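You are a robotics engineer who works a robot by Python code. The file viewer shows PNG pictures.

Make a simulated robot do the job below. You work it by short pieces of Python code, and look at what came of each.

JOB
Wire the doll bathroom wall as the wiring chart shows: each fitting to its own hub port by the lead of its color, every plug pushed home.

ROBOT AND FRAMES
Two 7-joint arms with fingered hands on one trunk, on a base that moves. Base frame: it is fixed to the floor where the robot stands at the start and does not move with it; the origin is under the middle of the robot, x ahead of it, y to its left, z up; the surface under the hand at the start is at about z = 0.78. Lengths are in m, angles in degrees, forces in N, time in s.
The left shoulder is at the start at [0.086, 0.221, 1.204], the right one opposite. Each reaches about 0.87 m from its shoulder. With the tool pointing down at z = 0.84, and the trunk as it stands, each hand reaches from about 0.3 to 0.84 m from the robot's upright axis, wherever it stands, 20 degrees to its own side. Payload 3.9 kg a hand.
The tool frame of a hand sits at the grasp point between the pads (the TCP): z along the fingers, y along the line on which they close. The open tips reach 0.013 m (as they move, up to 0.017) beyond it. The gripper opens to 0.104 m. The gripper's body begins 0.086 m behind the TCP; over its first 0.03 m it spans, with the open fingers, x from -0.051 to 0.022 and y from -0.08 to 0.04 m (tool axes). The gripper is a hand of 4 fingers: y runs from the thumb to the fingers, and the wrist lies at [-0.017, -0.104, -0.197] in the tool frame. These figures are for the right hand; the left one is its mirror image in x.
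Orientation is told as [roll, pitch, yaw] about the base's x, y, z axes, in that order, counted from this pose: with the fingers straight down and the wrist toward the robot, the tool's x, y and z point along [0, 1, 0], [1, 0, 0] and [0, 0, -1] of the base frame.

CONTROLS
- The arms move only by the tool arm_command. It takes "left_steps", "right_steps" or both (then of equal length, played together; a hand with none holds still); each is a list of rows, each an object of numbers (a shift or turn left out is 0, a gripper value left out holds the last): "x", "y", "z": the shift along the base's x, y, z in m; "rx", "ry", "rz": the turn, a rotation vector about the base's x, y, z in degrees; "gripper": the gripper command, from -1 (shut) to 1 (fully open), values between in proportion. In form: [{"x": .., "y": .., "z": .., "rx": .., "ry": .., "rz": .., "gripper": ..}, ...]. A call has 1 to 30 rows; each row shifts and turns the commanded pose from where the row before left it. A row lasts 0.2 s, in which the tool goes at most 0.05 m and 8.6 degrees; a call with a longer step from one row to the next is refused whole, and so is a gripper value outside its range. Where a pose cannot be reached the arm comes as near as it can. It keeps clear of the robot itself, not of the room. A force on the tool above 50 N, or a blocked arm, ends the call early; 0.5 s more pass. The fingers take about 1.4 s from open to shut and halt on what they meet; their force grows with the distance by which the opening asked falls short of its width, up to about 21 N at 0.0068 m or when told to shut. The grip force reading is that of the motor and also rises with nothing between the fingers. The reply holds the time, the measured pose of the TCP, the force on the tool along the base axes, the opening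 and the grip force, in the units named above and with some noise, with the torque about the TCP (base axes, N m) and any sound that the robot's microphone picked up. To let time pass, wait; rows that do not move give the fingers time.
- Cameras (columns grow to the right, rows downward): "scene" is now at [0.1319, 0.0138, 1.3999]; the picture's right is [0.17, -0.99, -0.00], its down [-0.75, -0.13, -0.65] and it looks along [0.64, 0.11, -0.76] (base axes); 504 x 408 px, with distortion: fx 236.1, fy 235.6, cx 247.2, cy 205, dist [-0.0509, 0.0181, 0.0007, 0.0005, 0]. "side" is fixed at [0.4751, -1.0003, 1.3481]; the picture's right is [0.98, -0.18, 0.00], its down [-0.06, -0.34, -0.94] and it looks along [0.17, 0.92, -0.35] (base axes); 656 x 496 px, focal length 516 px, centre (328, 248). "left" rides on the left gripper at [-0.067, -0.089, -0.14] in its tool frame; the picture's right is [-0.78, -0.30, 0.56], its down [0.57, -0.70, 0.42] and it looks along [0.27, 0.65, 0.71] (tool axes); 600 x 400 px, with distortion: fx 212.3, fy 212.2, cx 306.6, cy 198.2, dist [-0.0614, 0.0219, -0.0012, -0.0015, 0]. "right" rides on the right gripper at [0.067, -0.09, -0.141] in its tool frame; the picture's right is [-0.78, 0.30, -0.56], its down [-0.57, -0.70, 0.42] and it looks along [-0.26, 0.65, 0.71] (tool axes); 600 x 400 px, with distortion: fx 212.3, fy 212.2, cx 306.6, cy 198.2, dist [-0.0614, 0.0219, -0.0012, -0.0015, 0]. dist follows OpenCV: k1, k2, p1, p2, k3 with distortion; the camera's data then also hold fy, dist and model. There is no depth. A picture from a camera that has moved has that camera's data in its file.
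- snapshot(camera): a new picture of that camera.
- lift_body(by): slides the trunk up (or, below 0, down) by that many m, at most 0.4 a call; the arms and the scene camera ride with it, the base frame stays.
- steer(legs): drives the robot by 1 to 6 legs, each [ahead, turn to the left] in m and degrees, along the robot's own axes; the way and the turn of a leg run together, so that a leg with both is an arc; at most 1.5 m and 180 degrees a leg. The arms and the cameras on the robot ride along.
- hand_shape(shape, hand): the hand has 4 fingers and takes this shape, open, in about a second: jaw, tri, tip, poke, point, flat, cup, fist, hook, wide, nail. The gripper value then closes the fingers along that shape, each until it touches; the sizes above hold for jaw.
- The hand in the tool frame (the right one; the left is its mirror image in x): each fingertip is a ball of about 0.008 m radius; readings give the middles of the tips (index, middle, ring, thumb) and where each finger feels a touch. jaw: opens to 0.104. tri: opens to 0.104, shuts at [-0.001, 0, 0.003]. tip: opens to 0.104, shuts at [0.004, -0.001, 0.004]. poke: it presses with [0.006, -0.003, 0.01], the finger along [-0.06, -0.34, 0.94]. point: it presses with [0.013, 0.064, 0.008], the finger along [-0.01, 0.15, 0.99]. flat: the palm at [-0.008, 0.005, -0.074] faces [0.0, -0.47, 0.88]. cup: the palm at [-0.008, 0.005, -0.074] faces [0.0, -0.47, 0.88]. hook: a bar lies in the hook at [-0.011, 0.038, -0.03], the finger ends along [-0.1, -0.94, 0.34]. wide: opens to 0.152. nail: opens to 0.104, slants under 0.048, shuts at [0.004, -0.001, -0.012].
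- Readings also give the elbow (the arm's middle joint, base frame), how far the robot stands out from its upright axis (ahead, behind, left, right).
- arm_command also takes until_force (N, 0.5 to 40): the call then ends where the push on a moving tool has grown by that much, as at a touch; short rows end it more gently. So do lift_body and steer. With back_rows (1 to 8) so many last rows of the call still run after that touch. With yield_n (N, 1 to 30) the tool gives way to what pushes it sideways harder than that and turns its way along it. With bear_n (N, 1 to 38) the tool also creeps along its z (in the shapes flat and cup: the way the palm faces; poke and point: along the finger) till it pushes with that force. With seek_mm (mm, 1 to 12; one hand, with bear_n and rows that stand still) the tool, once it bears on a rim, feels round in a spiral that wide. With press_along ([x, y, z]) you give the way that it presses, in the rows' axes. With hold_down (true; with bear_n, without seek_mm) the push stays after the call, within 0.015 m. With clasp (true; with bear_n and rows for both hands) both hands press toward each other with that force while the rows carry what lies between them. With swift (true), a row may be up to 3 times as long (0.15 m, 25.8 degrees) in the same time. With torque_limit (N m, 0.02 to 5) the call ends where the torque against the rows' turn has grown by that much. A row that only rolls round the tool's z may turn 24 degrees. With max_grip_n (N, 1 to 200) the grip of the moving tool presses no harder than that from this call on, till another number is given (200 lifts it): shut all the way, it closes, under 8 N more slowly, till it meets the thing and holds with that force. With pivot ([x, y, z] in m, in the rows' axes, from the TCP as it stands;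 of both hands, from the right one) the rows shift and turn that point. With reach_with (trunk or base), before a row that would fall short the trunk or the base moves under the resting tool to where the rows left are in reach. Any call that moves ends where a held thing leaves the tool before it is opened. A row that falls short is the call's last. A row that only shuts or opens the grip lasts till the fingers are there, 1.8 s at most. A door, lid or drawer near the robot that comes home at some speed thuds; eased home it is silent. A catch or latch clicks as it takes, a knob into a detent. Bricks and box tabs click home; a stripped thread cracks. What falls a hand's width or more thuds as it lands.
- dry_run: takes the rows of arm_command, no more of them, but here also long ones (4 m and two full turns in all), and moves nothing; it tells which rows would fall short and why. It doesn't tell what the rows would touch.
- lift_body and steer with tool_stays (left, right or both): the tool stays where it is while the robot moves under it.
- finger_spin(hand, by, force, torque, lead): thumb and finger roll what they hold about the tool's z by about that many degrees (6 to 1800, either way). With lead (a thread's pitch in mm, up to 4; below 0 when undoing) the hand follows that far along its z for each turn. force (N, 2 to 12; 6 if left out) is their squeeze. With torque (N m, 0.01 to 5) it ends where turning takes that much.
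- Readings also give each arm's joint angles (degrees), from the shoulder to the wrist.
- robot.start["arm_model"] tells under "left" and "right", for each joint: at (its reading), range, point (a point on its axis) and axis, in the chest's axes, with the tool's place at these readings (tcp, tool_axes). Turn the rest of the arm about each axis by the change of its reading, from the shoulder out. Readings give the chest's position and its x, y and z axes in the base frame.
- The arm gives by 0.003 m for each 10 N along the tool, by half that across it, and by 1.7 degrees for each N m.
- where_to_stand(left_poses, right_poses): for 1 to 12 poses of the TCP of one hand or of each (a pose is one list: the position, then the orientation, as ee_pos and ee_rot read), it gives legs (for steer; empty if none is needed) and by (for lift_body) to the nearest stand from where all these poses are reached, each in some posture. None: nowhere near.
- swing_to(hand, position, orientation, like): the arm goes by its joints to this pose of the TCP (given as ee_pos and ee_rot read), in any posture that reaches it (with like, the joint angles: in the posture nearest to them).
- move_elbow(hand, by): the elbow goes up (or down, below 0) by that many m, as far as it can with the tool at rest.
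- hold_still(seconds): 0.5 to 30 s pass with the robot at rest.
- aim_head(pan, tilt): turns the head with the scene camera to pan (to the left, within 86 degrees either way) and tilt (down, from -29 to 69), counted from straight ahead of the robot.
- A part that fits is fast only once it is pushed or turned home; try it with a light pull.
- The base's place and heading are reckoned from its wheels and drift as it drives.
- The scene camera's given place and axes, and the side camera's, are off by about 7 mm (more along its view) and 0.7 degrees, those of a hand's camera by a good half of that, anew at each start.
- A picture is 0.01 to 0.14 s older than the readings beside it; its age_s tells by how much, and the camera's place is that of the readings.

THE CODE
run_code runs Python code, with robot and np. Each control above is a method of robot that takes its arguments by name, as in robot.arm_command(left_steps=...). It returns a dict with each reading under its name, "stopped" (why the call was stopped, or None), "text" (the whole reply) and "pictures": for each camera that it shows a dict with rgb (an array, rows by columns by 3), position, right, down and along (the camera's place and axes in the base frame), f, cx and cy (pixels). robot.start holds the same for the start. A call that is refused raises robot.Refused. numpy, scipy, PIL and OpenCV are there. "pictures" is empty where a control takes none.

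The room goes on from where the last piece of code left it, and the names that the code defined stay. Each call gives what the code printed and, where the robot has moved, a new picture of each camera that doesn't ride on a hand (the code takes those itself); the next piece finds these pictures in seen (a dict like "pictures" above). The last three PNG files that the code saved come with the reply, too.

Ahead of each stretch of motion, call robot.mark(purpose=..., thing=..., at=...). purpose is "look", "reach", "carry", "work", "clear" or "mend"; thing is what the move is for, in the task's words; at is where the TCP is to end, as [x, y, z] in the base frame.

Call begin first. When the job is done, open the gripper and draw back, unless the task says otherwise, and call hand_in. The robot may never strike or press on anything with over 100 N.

Request:
begin()

```text
The code runs in /workdir/runs/start0.
t: 0.0
left_ee_pos: [0.5703, 0.2032, 1.1716]
left_ee_rot: [0.0, 0.0, 0.1]
left_ft_force: [-0.4, 0.4, -0.5]
left_wrist_torque: [0.04, 0.0, 0.01]
left_opening: 0.1036
left_grip_force: 0.2
left_shape: jaw
left_fingertips: [[-0.0119, 0.059, 0.0024], [0.0111, 0.0591, 0.0035], [0.0343, 0.0605, 0.0003], [-0.0003, -0.0598, 0.0009]]
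left_joint angles: [49.6, 40.9, -11.7, 118.1, 43.7, -115.2, 41.6]
left_elbow: [0.3102, 0.3703, 1.0922]
right_ee_pos: [0.557, -0.2394, 1.2216]
right_ee_rot: [0.1, 0.0, 0.0]
right_ft_force: [0.0, -0.4, 0.1]
right_wrist_torque: [-0.02, 0.0, 0.02]
right_opening: 0.1036
right_grip_force: 0.0
right_shape: jaw
right_fingertips: [[0.0125, 0.0587, 0.0031], [-0.0111, 0.0606, 0.0045], [-0.035, 0.0589, -0.0003], [-0.0007, -0.06, 0.0012]]
right_joint angles: [71.3, 81.4, -34.5, 98.0, -98.4, 89.0, -147.3]
right_elbow: [0.233, -0.4663, 1.264]
trunk travel left (down, up): [-0.65, 0.29]
robot x, y, heading: [0.0006, 0.0013, 0.0]
stands out: [0.648, 0.235, 0.448, 0.538]
chest position: [-0.0005, 0.0005, 1.1969]
chest axes: [[1.0, 0.0, -0.0002], [0.0, 1.0, 0.0], [0.0002, 0.0, 1.0]]
head pan, tilt: [9.7, 49.5]
at 0 s; pictures: scene, side
```

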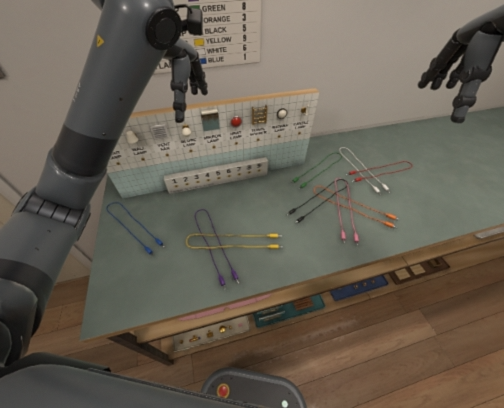

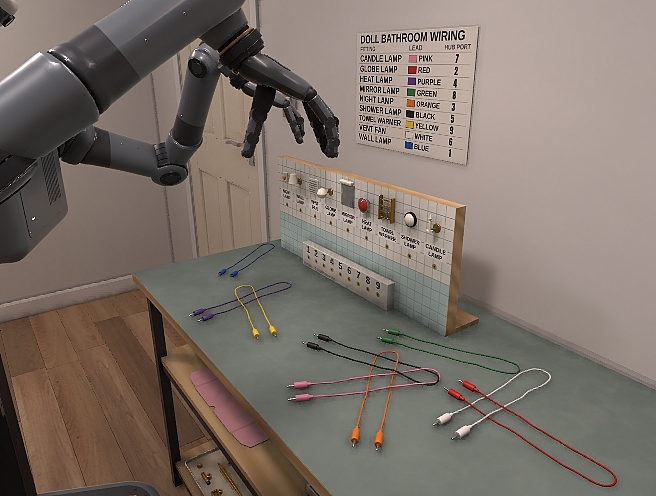

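```python
import cv2, json
from PIL import Image
print(robot.start.keys())
print(robot.start['text'] if 'text' in robot.start else '')
for k,v in robot.start['pictures'].items():
    print(k,{a:(b if a!='rgb' else b.shape) for a,b in v.items()})
print(json.dumps(robot.start['arm_model'],default=str))
def save(name,rgb,scale=1,crop=None):
    im=Image.fromarray(np.asarray(rgb).astype(np.uint8))
    if crop: im=im.crop(crop)
    im=im.resize((int(im.width*scale),int(im.height*scale)),Image.BICUBIC)
    im.save(name)
P0=robot.start['pictures']
save('a.png',P0['scene']['rgb'],3)
save('b.png',P0['side']['rgb'],4,(260,10,520,350))
r=robot.snapshot(camera='left'); print(r.keys())
L0=r['pictures']['left']
save('c.png',L0['rgb'],2.5)
r=robot.snapshot(camera='right')
R0=r['pictures']['right']
```

```text
dict_keys(['stopped', 'text', 't', 'left_ee_pos', 'left_ee_rot', 'left_ft_force', 'left_wrist_torque', 'left_opening', 'left_grip_force', 'left_shape', 'left_fingertips', 'left_joint angles', 'left_elbow', 'right_ee_pos', 'right_ee_rot', 'right_ft_force', 'right_wrist_torque', 'right_opening', 'right_grip_force', 'right_shape', 'right_fingertips', 'right_joint angles', 'right_elbow', 'trunk travel left (down, up)', 'robot x, y, heading', 'stands out', 'chest position', 'chest axes', 'head pan, tilt', 'pictures', 'arm_model'])
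t: 0.0
left_ee_pos: [0.5703, 0.2032, 1.1716]
left_ee_rot: [0.0, 0.0, 0.1]
left_ft_force: [-0.4, 0.4, -0.5]
left_wrist_torque: [0.04, 0.0, 0.01]
left_opening: 0.1036
left_grip_force: 0.2
left_shape: jaw
left_fingertips: [[-0.0119, 0.059, 0.0024], [0.0111, 0.0591, 0.0035], [0.0343, 0.0605, 0.0003], [-0.0003, -0.0598, 0.0009]]
left_joint angles: [49.6, 40.9, -11.7, 118.1, 43.7, -115.2, 41.6]
left_elbow: [0.3102, 0.3703, 1.0922]
right_ee_pos: [0.557, -0.2394, 1.2216]
right_ee_rot: [0.1, 0.0, 0.0]
right_ft_force: [0.0, -0.4, 0.1]
right_wrist_torque: [-0.02, 0.0, 0.02]
right_opening: 0.1036
right_grip_force: 0.0
right_shape: jaw
right_fingertips: [[0.0125, 0.0587, 0.0031], [-0.0111, 0.0606, 0.0045], [-0.035, 0.0589, -0.0003], [-0.0007, -0.06, 0.0012]]
right_joint angles: [71.3, 81.4, -34.5, 98.0, -98.4, 89.0, -147.3]
right_elbow: [0.233, -0.4663, 1.264]
trunk travel left (down, up): [-0.65, 0.29]
robot x, y, heading: [0.0006, 0.0013, 0.0]
stands out: [0.648, 0.235, 0.448, 0.538]
chest position: [-0.0005, 0.0005, 1.1969]
chest axes: [[1.0, 0.0, -0.0002], [0.0, 1.0, 0.0], [0.0002, 0.0, 1.0]]
head pan, tilt: [9.7, 49.5]
scene {'position': array([0.1319, 0.0138, 1.3999]), 'right': array([ 1.679e-01, -9.858e-01, -1.000e-04]), 'down': array([-0.7495, -0.1276, -0.6496]), 'along': array([ 0.6404,  0.1091, -0.7603]), 'f': 236.1, 'cx': 247.2, 'cy': 205.0, 'fy': 235.6, 'dist': array([-0.0509,  0.0181,  0.0007,  0.0005,  0.    ]), 'model': 'radial', 'age_s': 0.112, 'rgb': (408, 504, 3)}
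right {'position': array([ 0.4674, -0.172 ,  1.3636]), 'right': array([ 0.2958, -0.777 ,  0.5557]), 'down': array([-0.7016, -0.5716, -0.4257]), 'along': array([ 0.6484, -0.2639, -0.7141]), 'f': 212.3, 'cx': 306.6, 'cy': 198.2, 'fy': 212.2, 'dist': array([-0.0614,  0.0219, -0.0012, -0.0015,  0.    ]), 'model': 'radial', 'age_s': 0.123, 'rgb': (400, 600, 3)}
left {'position': array([0.4827, 0.1392, 1.3113]), 'right': array([-0.2965, -0.776 , -0.5568]), 'down': array([-0.7016,  0.5725, -0.4241]), 'along': array([ 0.6479,  0.2649, -0.7142]), 'f': 212.3, 'cx': 306.6, 'cy': 198.2, 'fy': 212.2, 'dist': array([-0.0614,  0.0219, -0.0012, -0.0015,  0.    ]), 'model': 'radial', 'age_s': 0.107, 'rgb': (400, 600, 3)}
side {'position': array([ 0.4751, -1.0003,  1.3481]), 'right': array([ 0.9832, -0.1828,  0.    ]), 'down': array([-0.0636, -0.3423, -0.9375]), 'along': array([ 0.1714,  0.9217, -0.3481]), 'f': 516.5, 'cx': 328.0, 'cy': 248.0, 'age_s': 0.107, 'rgb': (496, 656, 3)}
{"left": {"at": [49.61, 40.86, -11.71, 118.13, 43.67, -115.15, 41.59], "range": [[-66.0, 170.0], [-23.0, 147.0], [-147.0, 147.0], [2.0, 144.0], [-164.0, 164.0], [-115.0, 115.0], [-172.0, 172.0]], "point": [[0.0698, 0.1536, 0.0001], [0.0854, 0.221, 0.007], [0.1459, 0.2694, -0.0319], [0.3079, 0.3712, -0.1045], [0.3671, 0.315, -0.0263], [0.4658, 0.2218, 0.1714], [0.4989, 0.2218, 0.1275]], "axis": [[0.0001, -0.9554, -0.2955], [0.6478, -0.2251, 0.7278], [-0.6977, -0.559, 0.4481], [0.1682, -0.7358, -0.656], [-0.2852, 0.6007, -0.7469], [-0.53, -0.7481, -0.3993], [-0.6017, -0.0001, 0.7987]], "slides": [false, false, false, false, false, false, false], "tcp": [0.5703, 0.205, -0.0252], "tool_axes": [[-0.0002, 1.0, -0.0001], [1.0, 0.0002, -0.0001], [-0.0001, -0.0001, -1.0]]}, "right": {"at": [71.32, 81.37, -34.51, 98.01, -98.36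, 89.04, -147.35], "range": [[-66.0, 170.0], [-23.0, 147.0], [-147.0, 147.0], [2.0, 144.0], [-164.0, 164.0], [-115.0, 115.0], [-172.0, 172.0]], "point": [[0.0698, -0.1535, 0.0001], [0.0892, -0.2189, 0.0134], [0.125, -0.2971, 0.025], [0.2308, -0.467, 0.0673], [0.3204, -0.433, 0.1271], [0.452, -0.2561, 0.2215], [0.4851, -0.2561, 0.1776]], "axis": [[-0.0001, -0.9553, 0.2956], [-0.3201, -0.28, -0.9051], [0.4125, -0.9012, 0.1329], [-0.5214, -0.114, 0.8456], [0.6822, 0.5396, 0.4934], [-0.4313, 0.8419, -0.3244], [0.6017, 0.0006, -0.7987]], "slides": [false, false, false, false, false, false, false], "tcp": [0.5564, -0.2392, 0.025], "tool_axes": [[-0.0004, 1.0, 0.0004], [1.0, 0.0004, -0.0001], [-0.0001, 0.0004, -1.0]]}}
dict_keys(['stopped', 'text', 'taken', 'pictures'])
at 0 s; pictures: a.png, b.png, c.png
```

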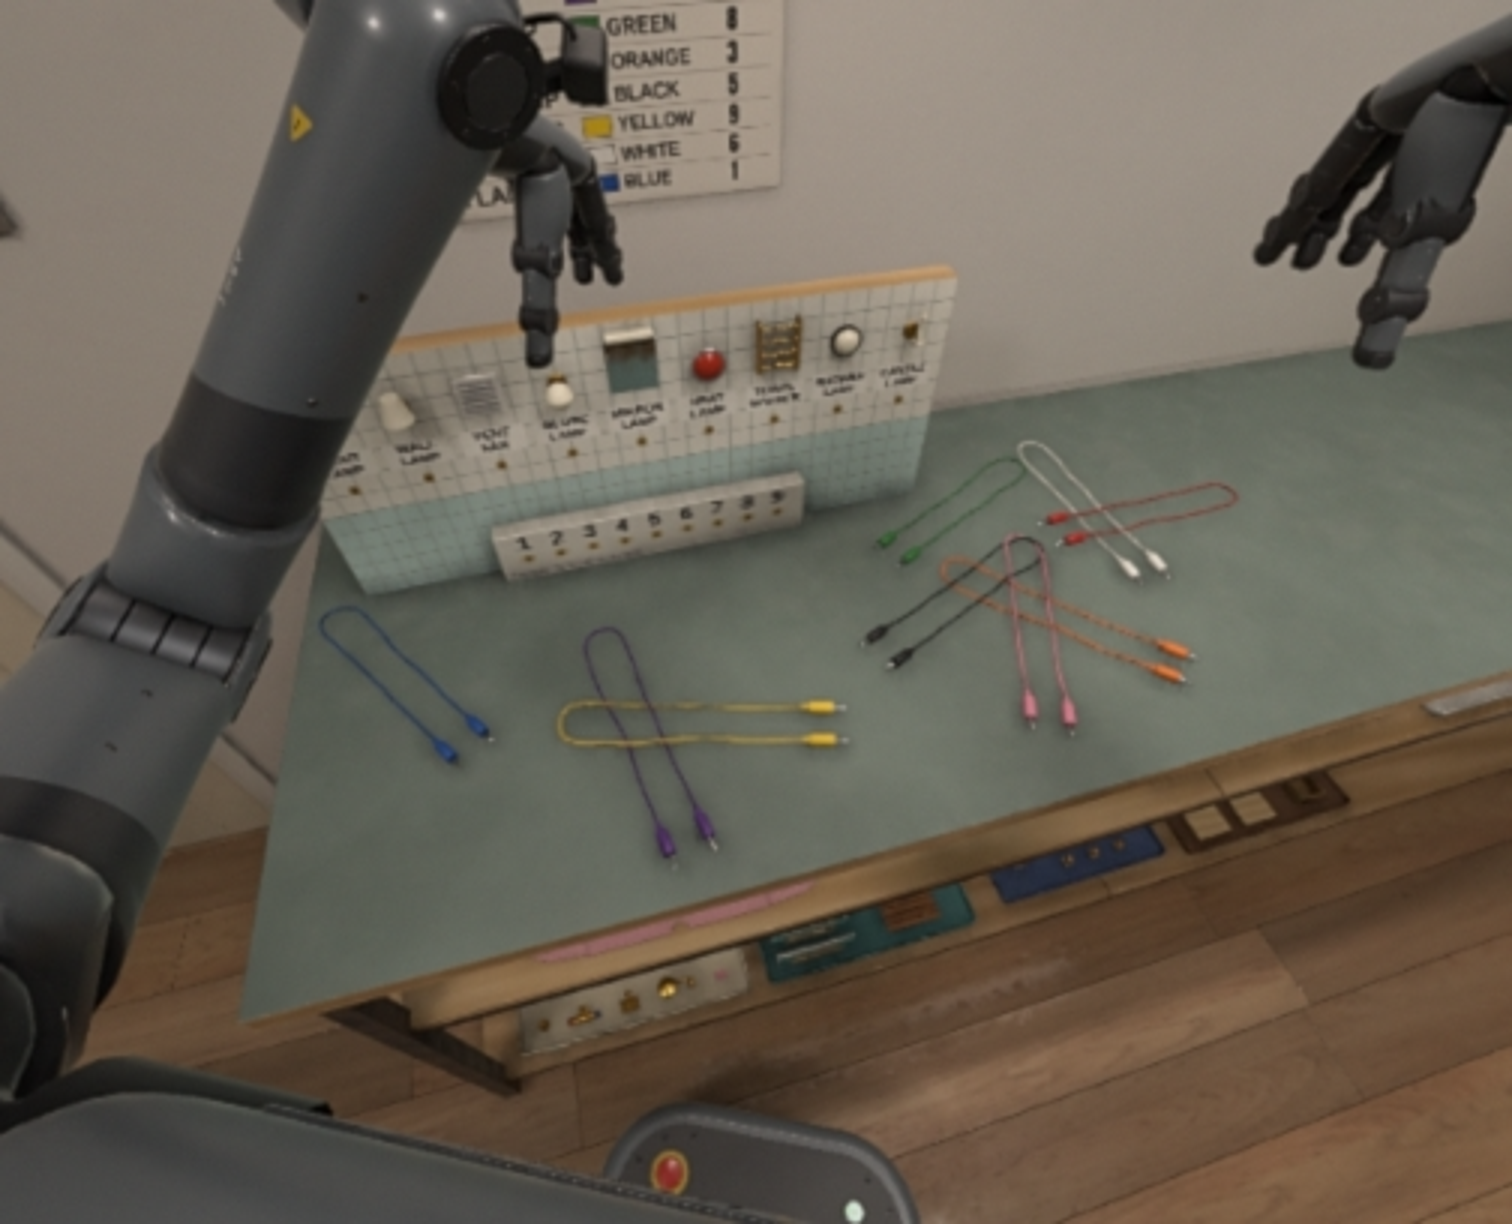

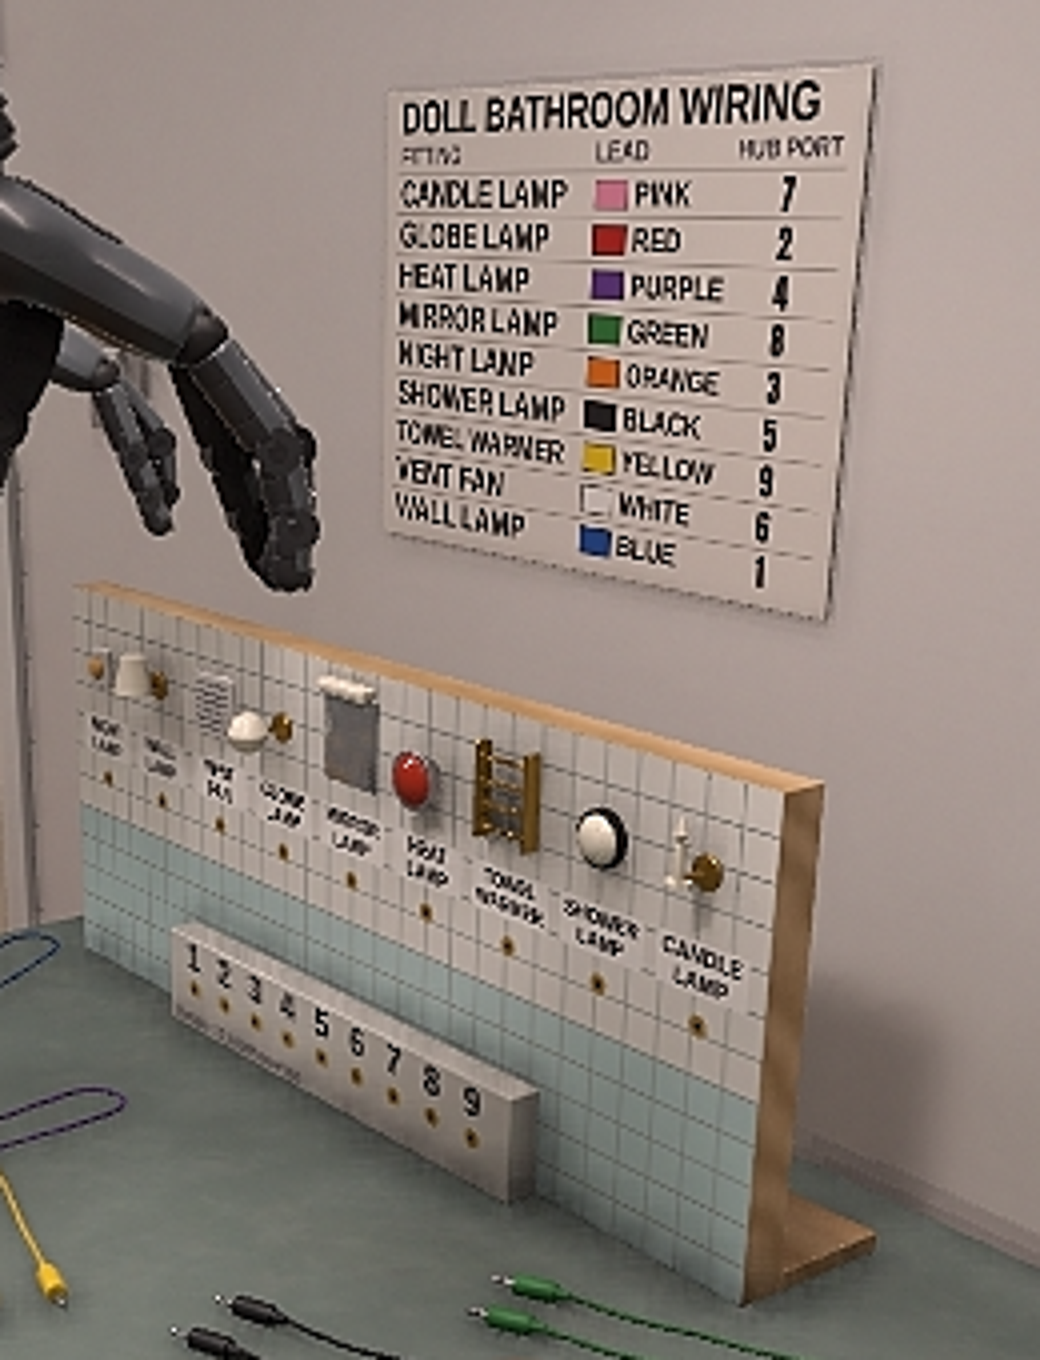

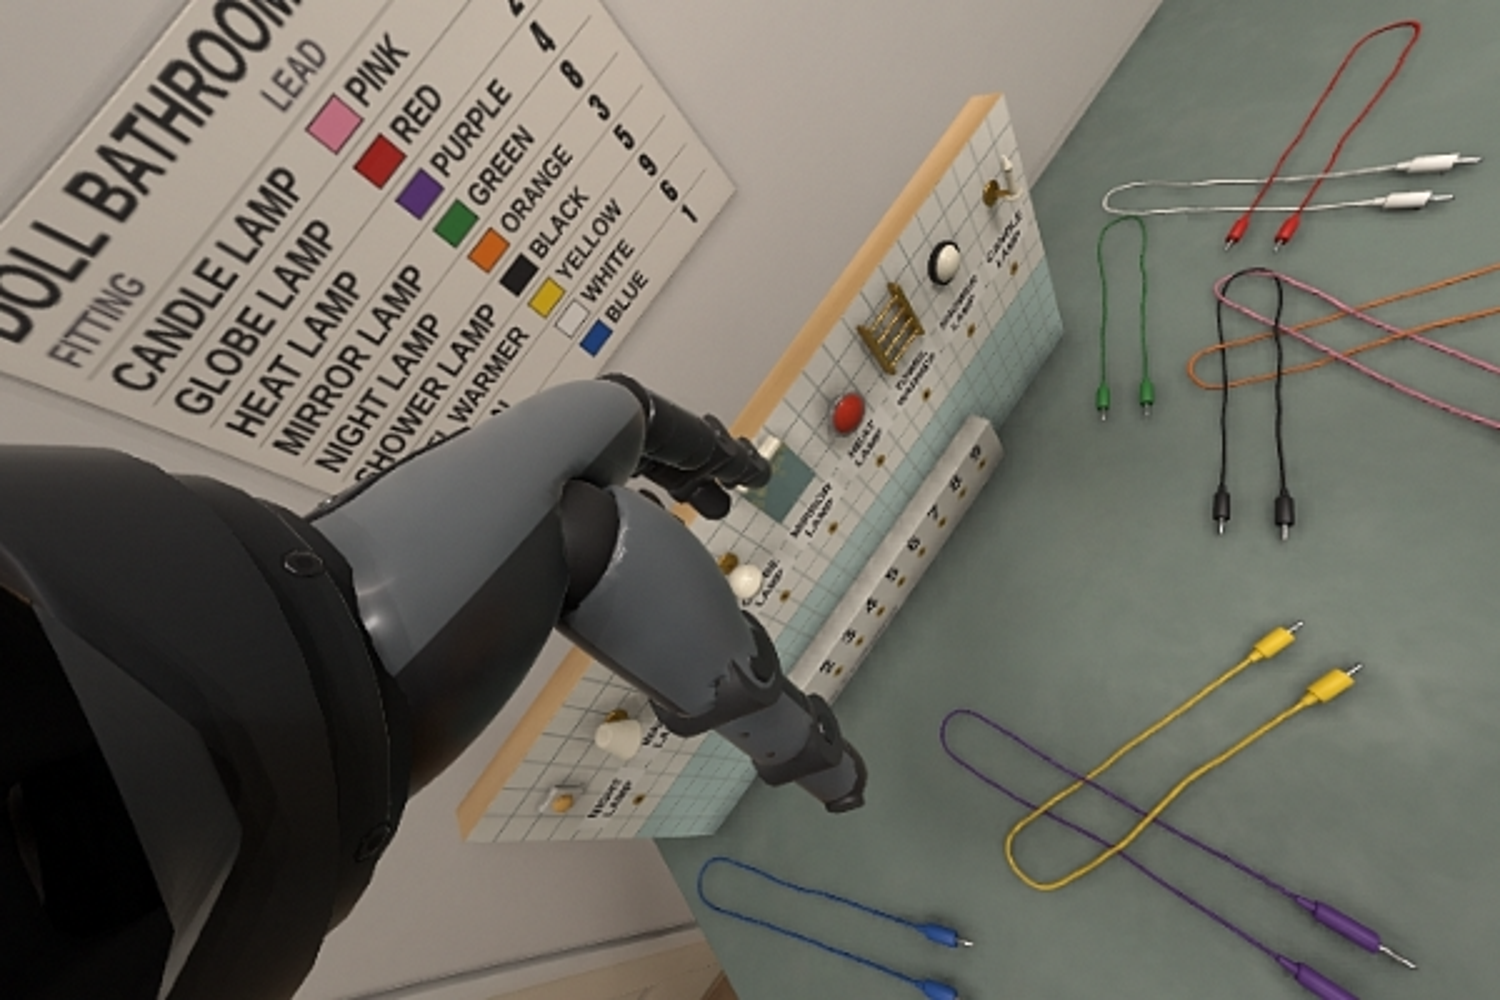

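```python
save('a.png',R0['rgb'],2.5)
save('b.png',P0['side']['rgb'],3,(130,140,656,496))
print({a:b for a,b in R0.items() if a!='rgb'})
import time
```

```text
{'position': array([ 0.4674, -0.172 ,  1.3636]), 'right': array([ 0.2958, -0.777 ,  0.5557]), 'down': array([-0.7016, -0.5716, -0.4257]), 'along': array([ 0.6484, -0.2639, -0.7141]), 'f': 212.3, 'cx': 306.6, 'cy': 198.2, 'fy': 212.2, 'dist': array([-0.0614,  0.0219, -0.0012, -0.0015,  0.    ]), 'model': 'radial', 'age_s': 0.123}
at 0 s; pictures: a.png, b.png
```

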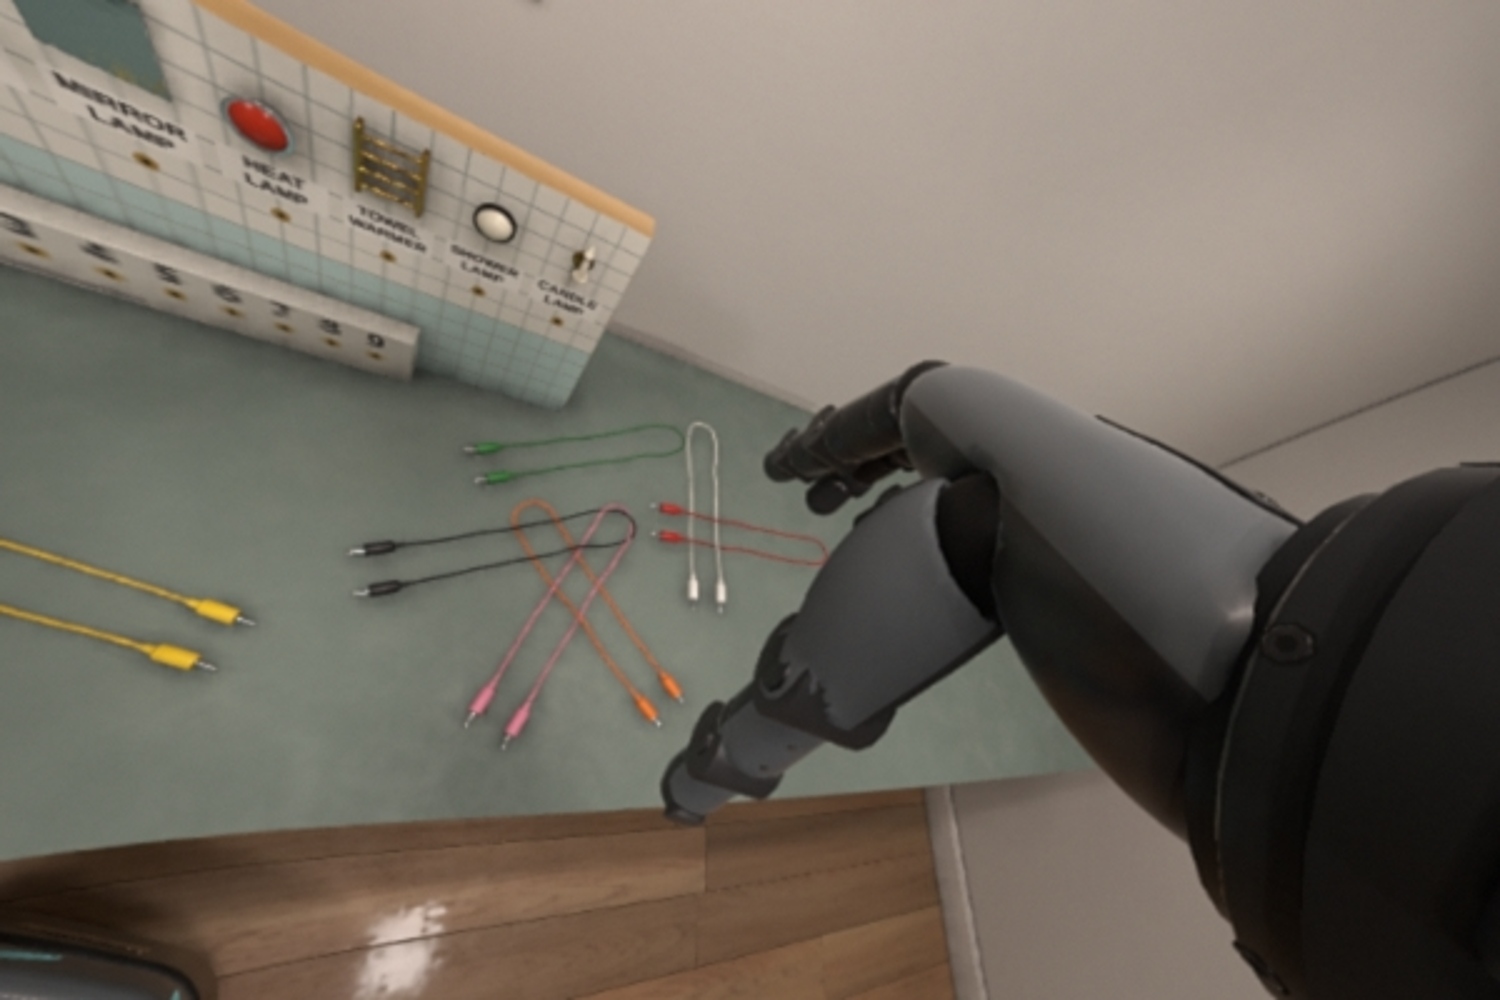

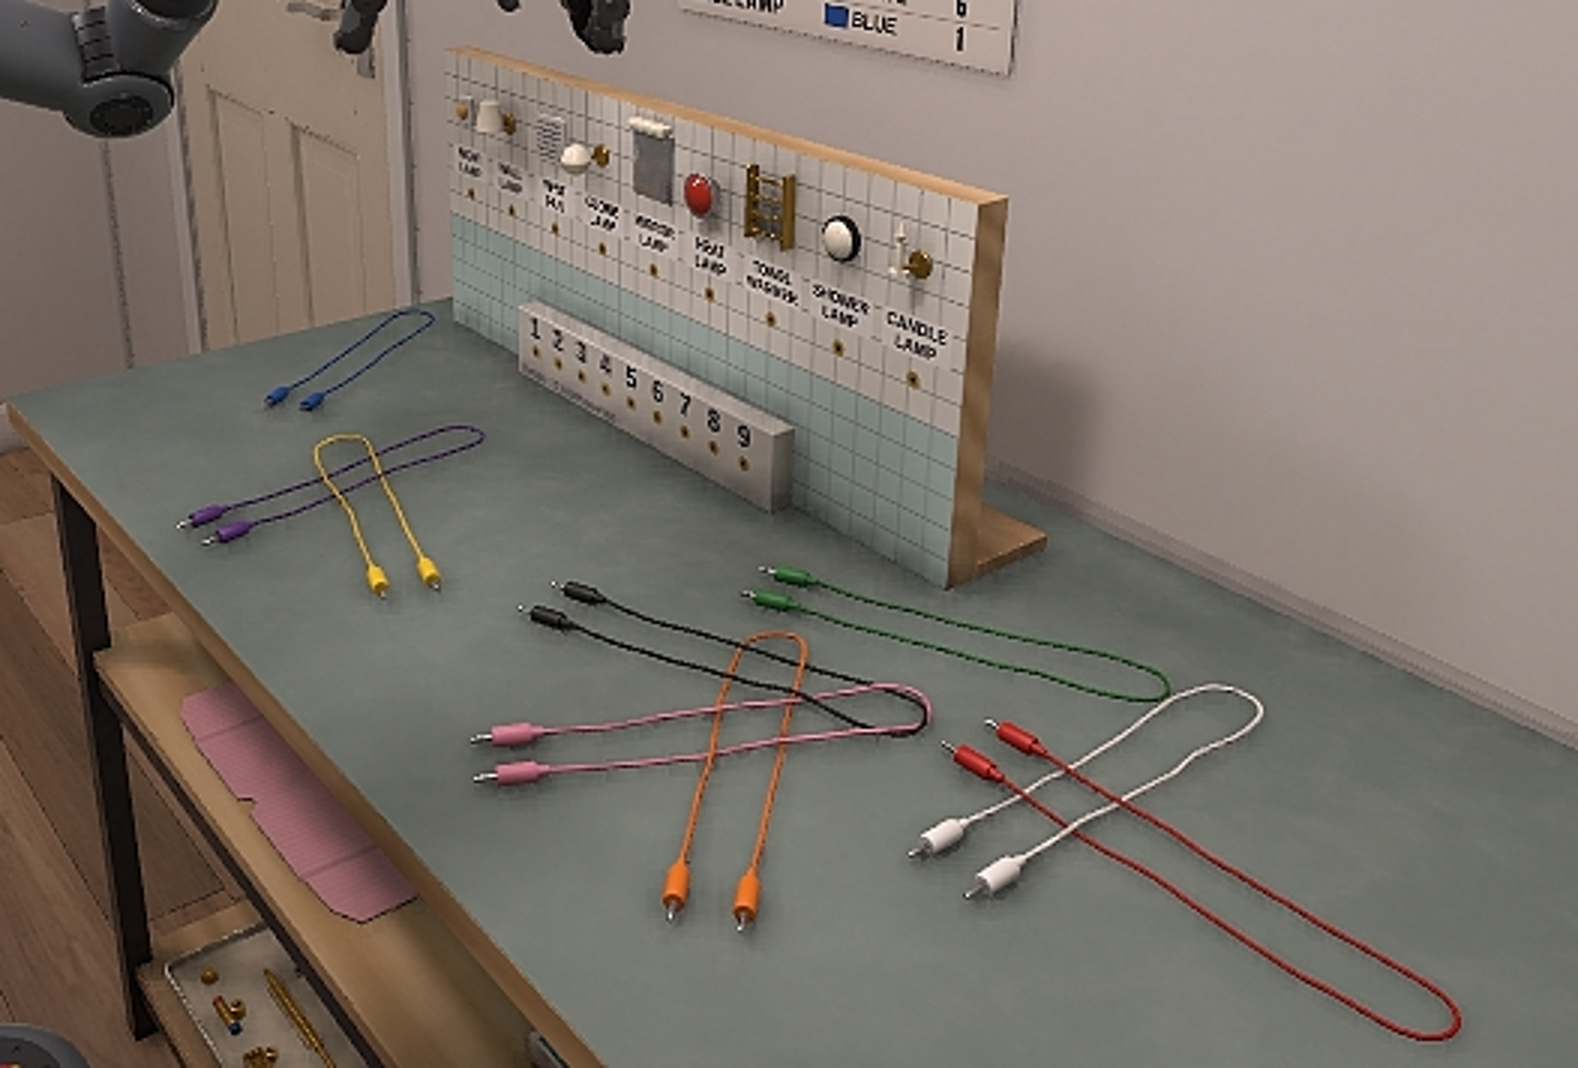

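```python
from scipy.spatial.transform import Rotation as Rot
from scipy.optimize import least_squares
def snap(cam,n=1):
    acc=None
    for i in range(n):
        p=robot.snapshot(camera=cam)['pictures'][cam]
        a=np.asarray(p['rgb']).astype(np.float32)
        acc=a if acc is None else acc+a
    p=dict(p); p['rgb']=acc/n
    return p
def camR(c):
    R=np.array([c['right'],c['down'],c['along']],float).T
    u,s,vt=np.linalg.svd(R); return u@vt
def proj(c,X):
    X=np.atleast_2d(X); q=(X-np.array(c['position']))@camR(c)
    x=q[:,0]/q[:,2]; y=q[:,1]/q[:,2]
    d=c.get('dist')
    if d is not None:
        r2=x*x+y*y; k=1+d[0]*r2+d[1]*r2*r2+d[4]*r2**3
        x,y=x*k+2*d[2]*x*y+d[3]*(r2+2*x*x), y*k+d[2]*(r2+2*y*y)+2*d[3]*x*y
    return np.stack([c['f']*x+c['cx'],c.get('fy',c['f'])*y+c['cy']],1)
def ray(c,uv):
    x0=(uv[0]-c['cx'])/c['f']; y0=(uv[1]-c['cy'])/c.get('fy',c['f'])
    x,y=x0,y0; d=c.get('dist')
    if d is not None:
        for i in range(40):
            r2=x*x+y*y; k=1+d[0]*r2+d[1]*r2*r2+d[4]*r2**3
            x,y=(x0-2*d[2]*x*y-d[3]*(r2+2*x*x))/k,(y0-d[2]*(r2+2*y*y)-2*d[3]*x*y)/k
    v=camR(c)@np.array([x,y,1.]); return v/np.linalg.norm(v)
def onz(c,uv,z):
    v=ray(c,uv); p=np.array(c['position']); return p+v*(z-p[2])/v[2]
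def tri(obs):
    A=np.zeros((3,3)); b=np.zeros(3)
    for c,uv in obs:
        v=ray(c,uv); M=np.eye(3)-np.outer(v,v); A+=M; b+=M@np.array(c['position'])
    return np.linalg.solve(A,b)
C0={k:snap(k,8) for k in ['scene','side','left','right']}
for k in C0: print(k,C0[k]['position'],C0[k]['along'])
# rough pixel coords (from enlarged pics); pixel centre convention: (u+0.5)*s
def f(pts,s,off=(0,0)): return {k:((v[0]/s+off[0]-0.5),(v[1]/s+off[1]-0.5)) for k,v in pts.items()}
rough={}
rough['scene']=f(dict(F0=(354,490),F1=(428,477),F2=(501,465),F3=(572,452),F4=(641,441),F5=(708,430),F6=(774,419),F7=(837,409),F8=(898,399),
  H1=(529,558),H2=(561,552),H3=(593,546),H4=(625,540),H5=(656,534),H6=(687,528),H7=(717,522),H8=(748,517),H9=(777,511)),3)
rough['side']=f(dict(F0=(108,777),F1=(162,799),F2=(220,824),F3=(283,851),F4=(351,880),F5=(426,911),F6=(508,945),F7=(598,984),F8=(697,1026),
  H1=(194,989),H2=(224,1005),H3=(255,1022),H4=(287,1039),H5=(321,1057),H6=(356,1076),H7=(393,1095),H8=(431,1116),H9=(471,1137)),4,(260,10))
rough['left']=f(dict(F0=(638,799),F3=(785,595),F4=(833,527),F5=(880,460),F6=(926,395),F7=(970,330),F8=(1014,268),
  H2=(839,670),H3=(860,640),H4=(881,610),H5=(902,581),H6=(922,551),H7=(942,522),H8=(962,493),H9=(982,464)),2.5)
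rough['right']=f(dict(F4=(146,160),F5=(281,214),F6=(388,256),F7=(478,291),F8=(557,321),
  H3=(33,249),H4=(109,273),H5=(176,294),H6=(233,311),H7=(285,327),H8=(332,342),H9=(374,355)),2.5)
def brass(c,uv,r=4):
    im=c['rgb']; u,v=uv
    for it in range(3):
        x0=int(round(u))-r; y0=int(round(v))-r
        p=im[y0:y0+2*r+1,x0:x0+2*r+1].astype(float)
        b=p[...,2]; bg=np.percentile(b,80)
        w=np.clip(bg-b-0.15*(bg-b.min()),0,None)
        yy,xx=np.mgrid[y0:y0+2*r+1,x0:x0+2*r+1]
        w=w*(np.hypot(xx-u,yy-v)<=r)
        u,v=(w*xx).sum()/w.sum(),(w*yy).sum()/w.sum()
    return (u,v)
obs={k:{n:brass(C0[k],uv,3 if k!='right' else 4) for n,uv in d.items()} for k,d in rough.items()}
for n in rough['scene']:
    o=[(C0[k],obs[k][n]) for k in obs if n in obs[k]]
    X=tri(o); print(n,X.round(4),[ (proj(c,X)[0]-uv).round(1).tolist() for c,uv in o])
```

```text
scene [0.1319 0.0138 1.3999] [ 0.6404  0.1091 -0.7603]
side [ 0.4751 -1.0003  1.3481] [ 0.1714  0.9217 -0.3481]
left [0.4827 0.1392 1.3113] [ 0.6479  0.2649 -0.7142]
right [ 0.4674 -0.172   1.3636] [ 0.6484 -0.2639 -0.7141]
F0 [0.6284 0.5089 0.9291] [[0.6, 0.8], [0.0, -0.4], [-0.9, -0.1]]
F1 [0.6619 0.4427 0.9287] [[0.1, 0.6], [0.4, -0.6]]
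F2 [0.6932 0.3725 0.9298] [[0.1, 0.6], [0.4, -0.6]]
F3 [0.7237 0.3029 0.9297] [[0.1, 1.1], [-0.1, -0.6], [-0.6, -1.0]]
F4 [0.7563 0.2348 0.9304] [[-0.3, 0.9], [0.2, -0.8], [-0.8, -1.7], [-0.5, 1.5]]
F5 [0.7881 0.1664 0.9301] [[-0.5, 1.1], [0.3, -0.8], [-0.5, -2.0], [-0.6, 0.9]]
F6 [0.82   0.0976 0.9298] [[-0.8, 1.3], [0.3, -0.6], [-0.1, -2.5], [-0.8, 0.4]]
F7 [0.8521 0.0289 0.9294] [[-1.1, 1.5], [0.4, -0.4], [0.2, -3.0], [-0.7, 0.1]]
F8 [ 0.8841 -0.0397  0.929 ] [[-1.4, 1.8], [0.5, -0.3], [0.7, -3.6], [-0.6, -0.2]]
H1 [0.6718 0.3619 0.8114] [[0.0, 0.3], [0.3, -0.3]]
H2 [0.6866 0.3276 0.8119] [[0.0, 0.8], [-0.1, -0.5], [-0.4, -0.9]]
H3 [0.704  0.2943 0.8121] [[-0.5, 0.4], [0.3, -0.8], [-0.2, -0.9], [0.7, 1.5]]
H4 [0.719  0.2592 0.8122] [[-0.5, 0.4], [0.1, -0.7], [-0.4, -1.2], [0.2, 1.5]]
H5 [0.735  0.2249 0.8121] [[-0.6, 0.6], [0.1, -0.7], [-0.3, -1.4], [-0.0, 1.1]]
H6 [0.7513 0.1906 0.812 ] [[-0.8, 0.7], [0.2, -0.7], [0.1, -1.4], [0.0, 0.7]]
H7 [0.7667 0.1561 0.8118] [[-0.8, 0.8], [0.0, -0.5], [0.1, -1.6], [-0.0, 0.5]]
H8 [0.7833 0.122  0.8121] [[-0.8, 0.9], [0.3, -0.7], [0.2, -1.6], [-0.1, 0.4]]
H9 [0.7991 0.0879 0.8118] [[-0.9, 1.1], [0.2, -0.8], [-0.1, -2.1], [-0.1, 0.7]]
at 0 s; pictures: none, as the robot has not moved
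```

```python
def save(name,rgb,scale=1,crop=None,grid=0):
    im=Image.fromarray(np.clip(np.asarray(rgb),0,255).astype(np.uint8))
    x0,y0=0,0
    if crop: im=im.crop(crop); x0,y0=crop[:2]
    w,h=im.size
    im=im.resize((int(w*scale),int(h*scale)),Image.BICUBIC)
    a=np.array(im)
    if grid:
        for x in range((x0//grid+1)*grid,x0+w,grid):
            X=int((x-x0+0.5)*scale); cv2.line(a,(X,0),(X,8),(255,255,0),1); cv2.putText(a,str(x),(X-12,22),0,0.4,(255,255,0),1)
        for y in range((y0//grid+1)*grid,y0+h,grid):
            Y=int((y-y0+0.5)*scale); cv2.line(a,(0,Y),(8,Y),(255,255,0),1); cv2.putText(a,str(y),(10,Y+4),0,0.4,(255,255,0),1)
    if name: Image.fromarray(a).save(name)
    return a
save('a.png',C0['side']['rgb'],6,(280,315,560,465),20)
save('b.png',C0['left']['rgb'],6,(420,0,600,230),20)
save('c.png',C0['left']['rgb'],5,(270,230,600,400),20)
```

```text
at 0 s; pictures: a.png, b.png, c.png
```

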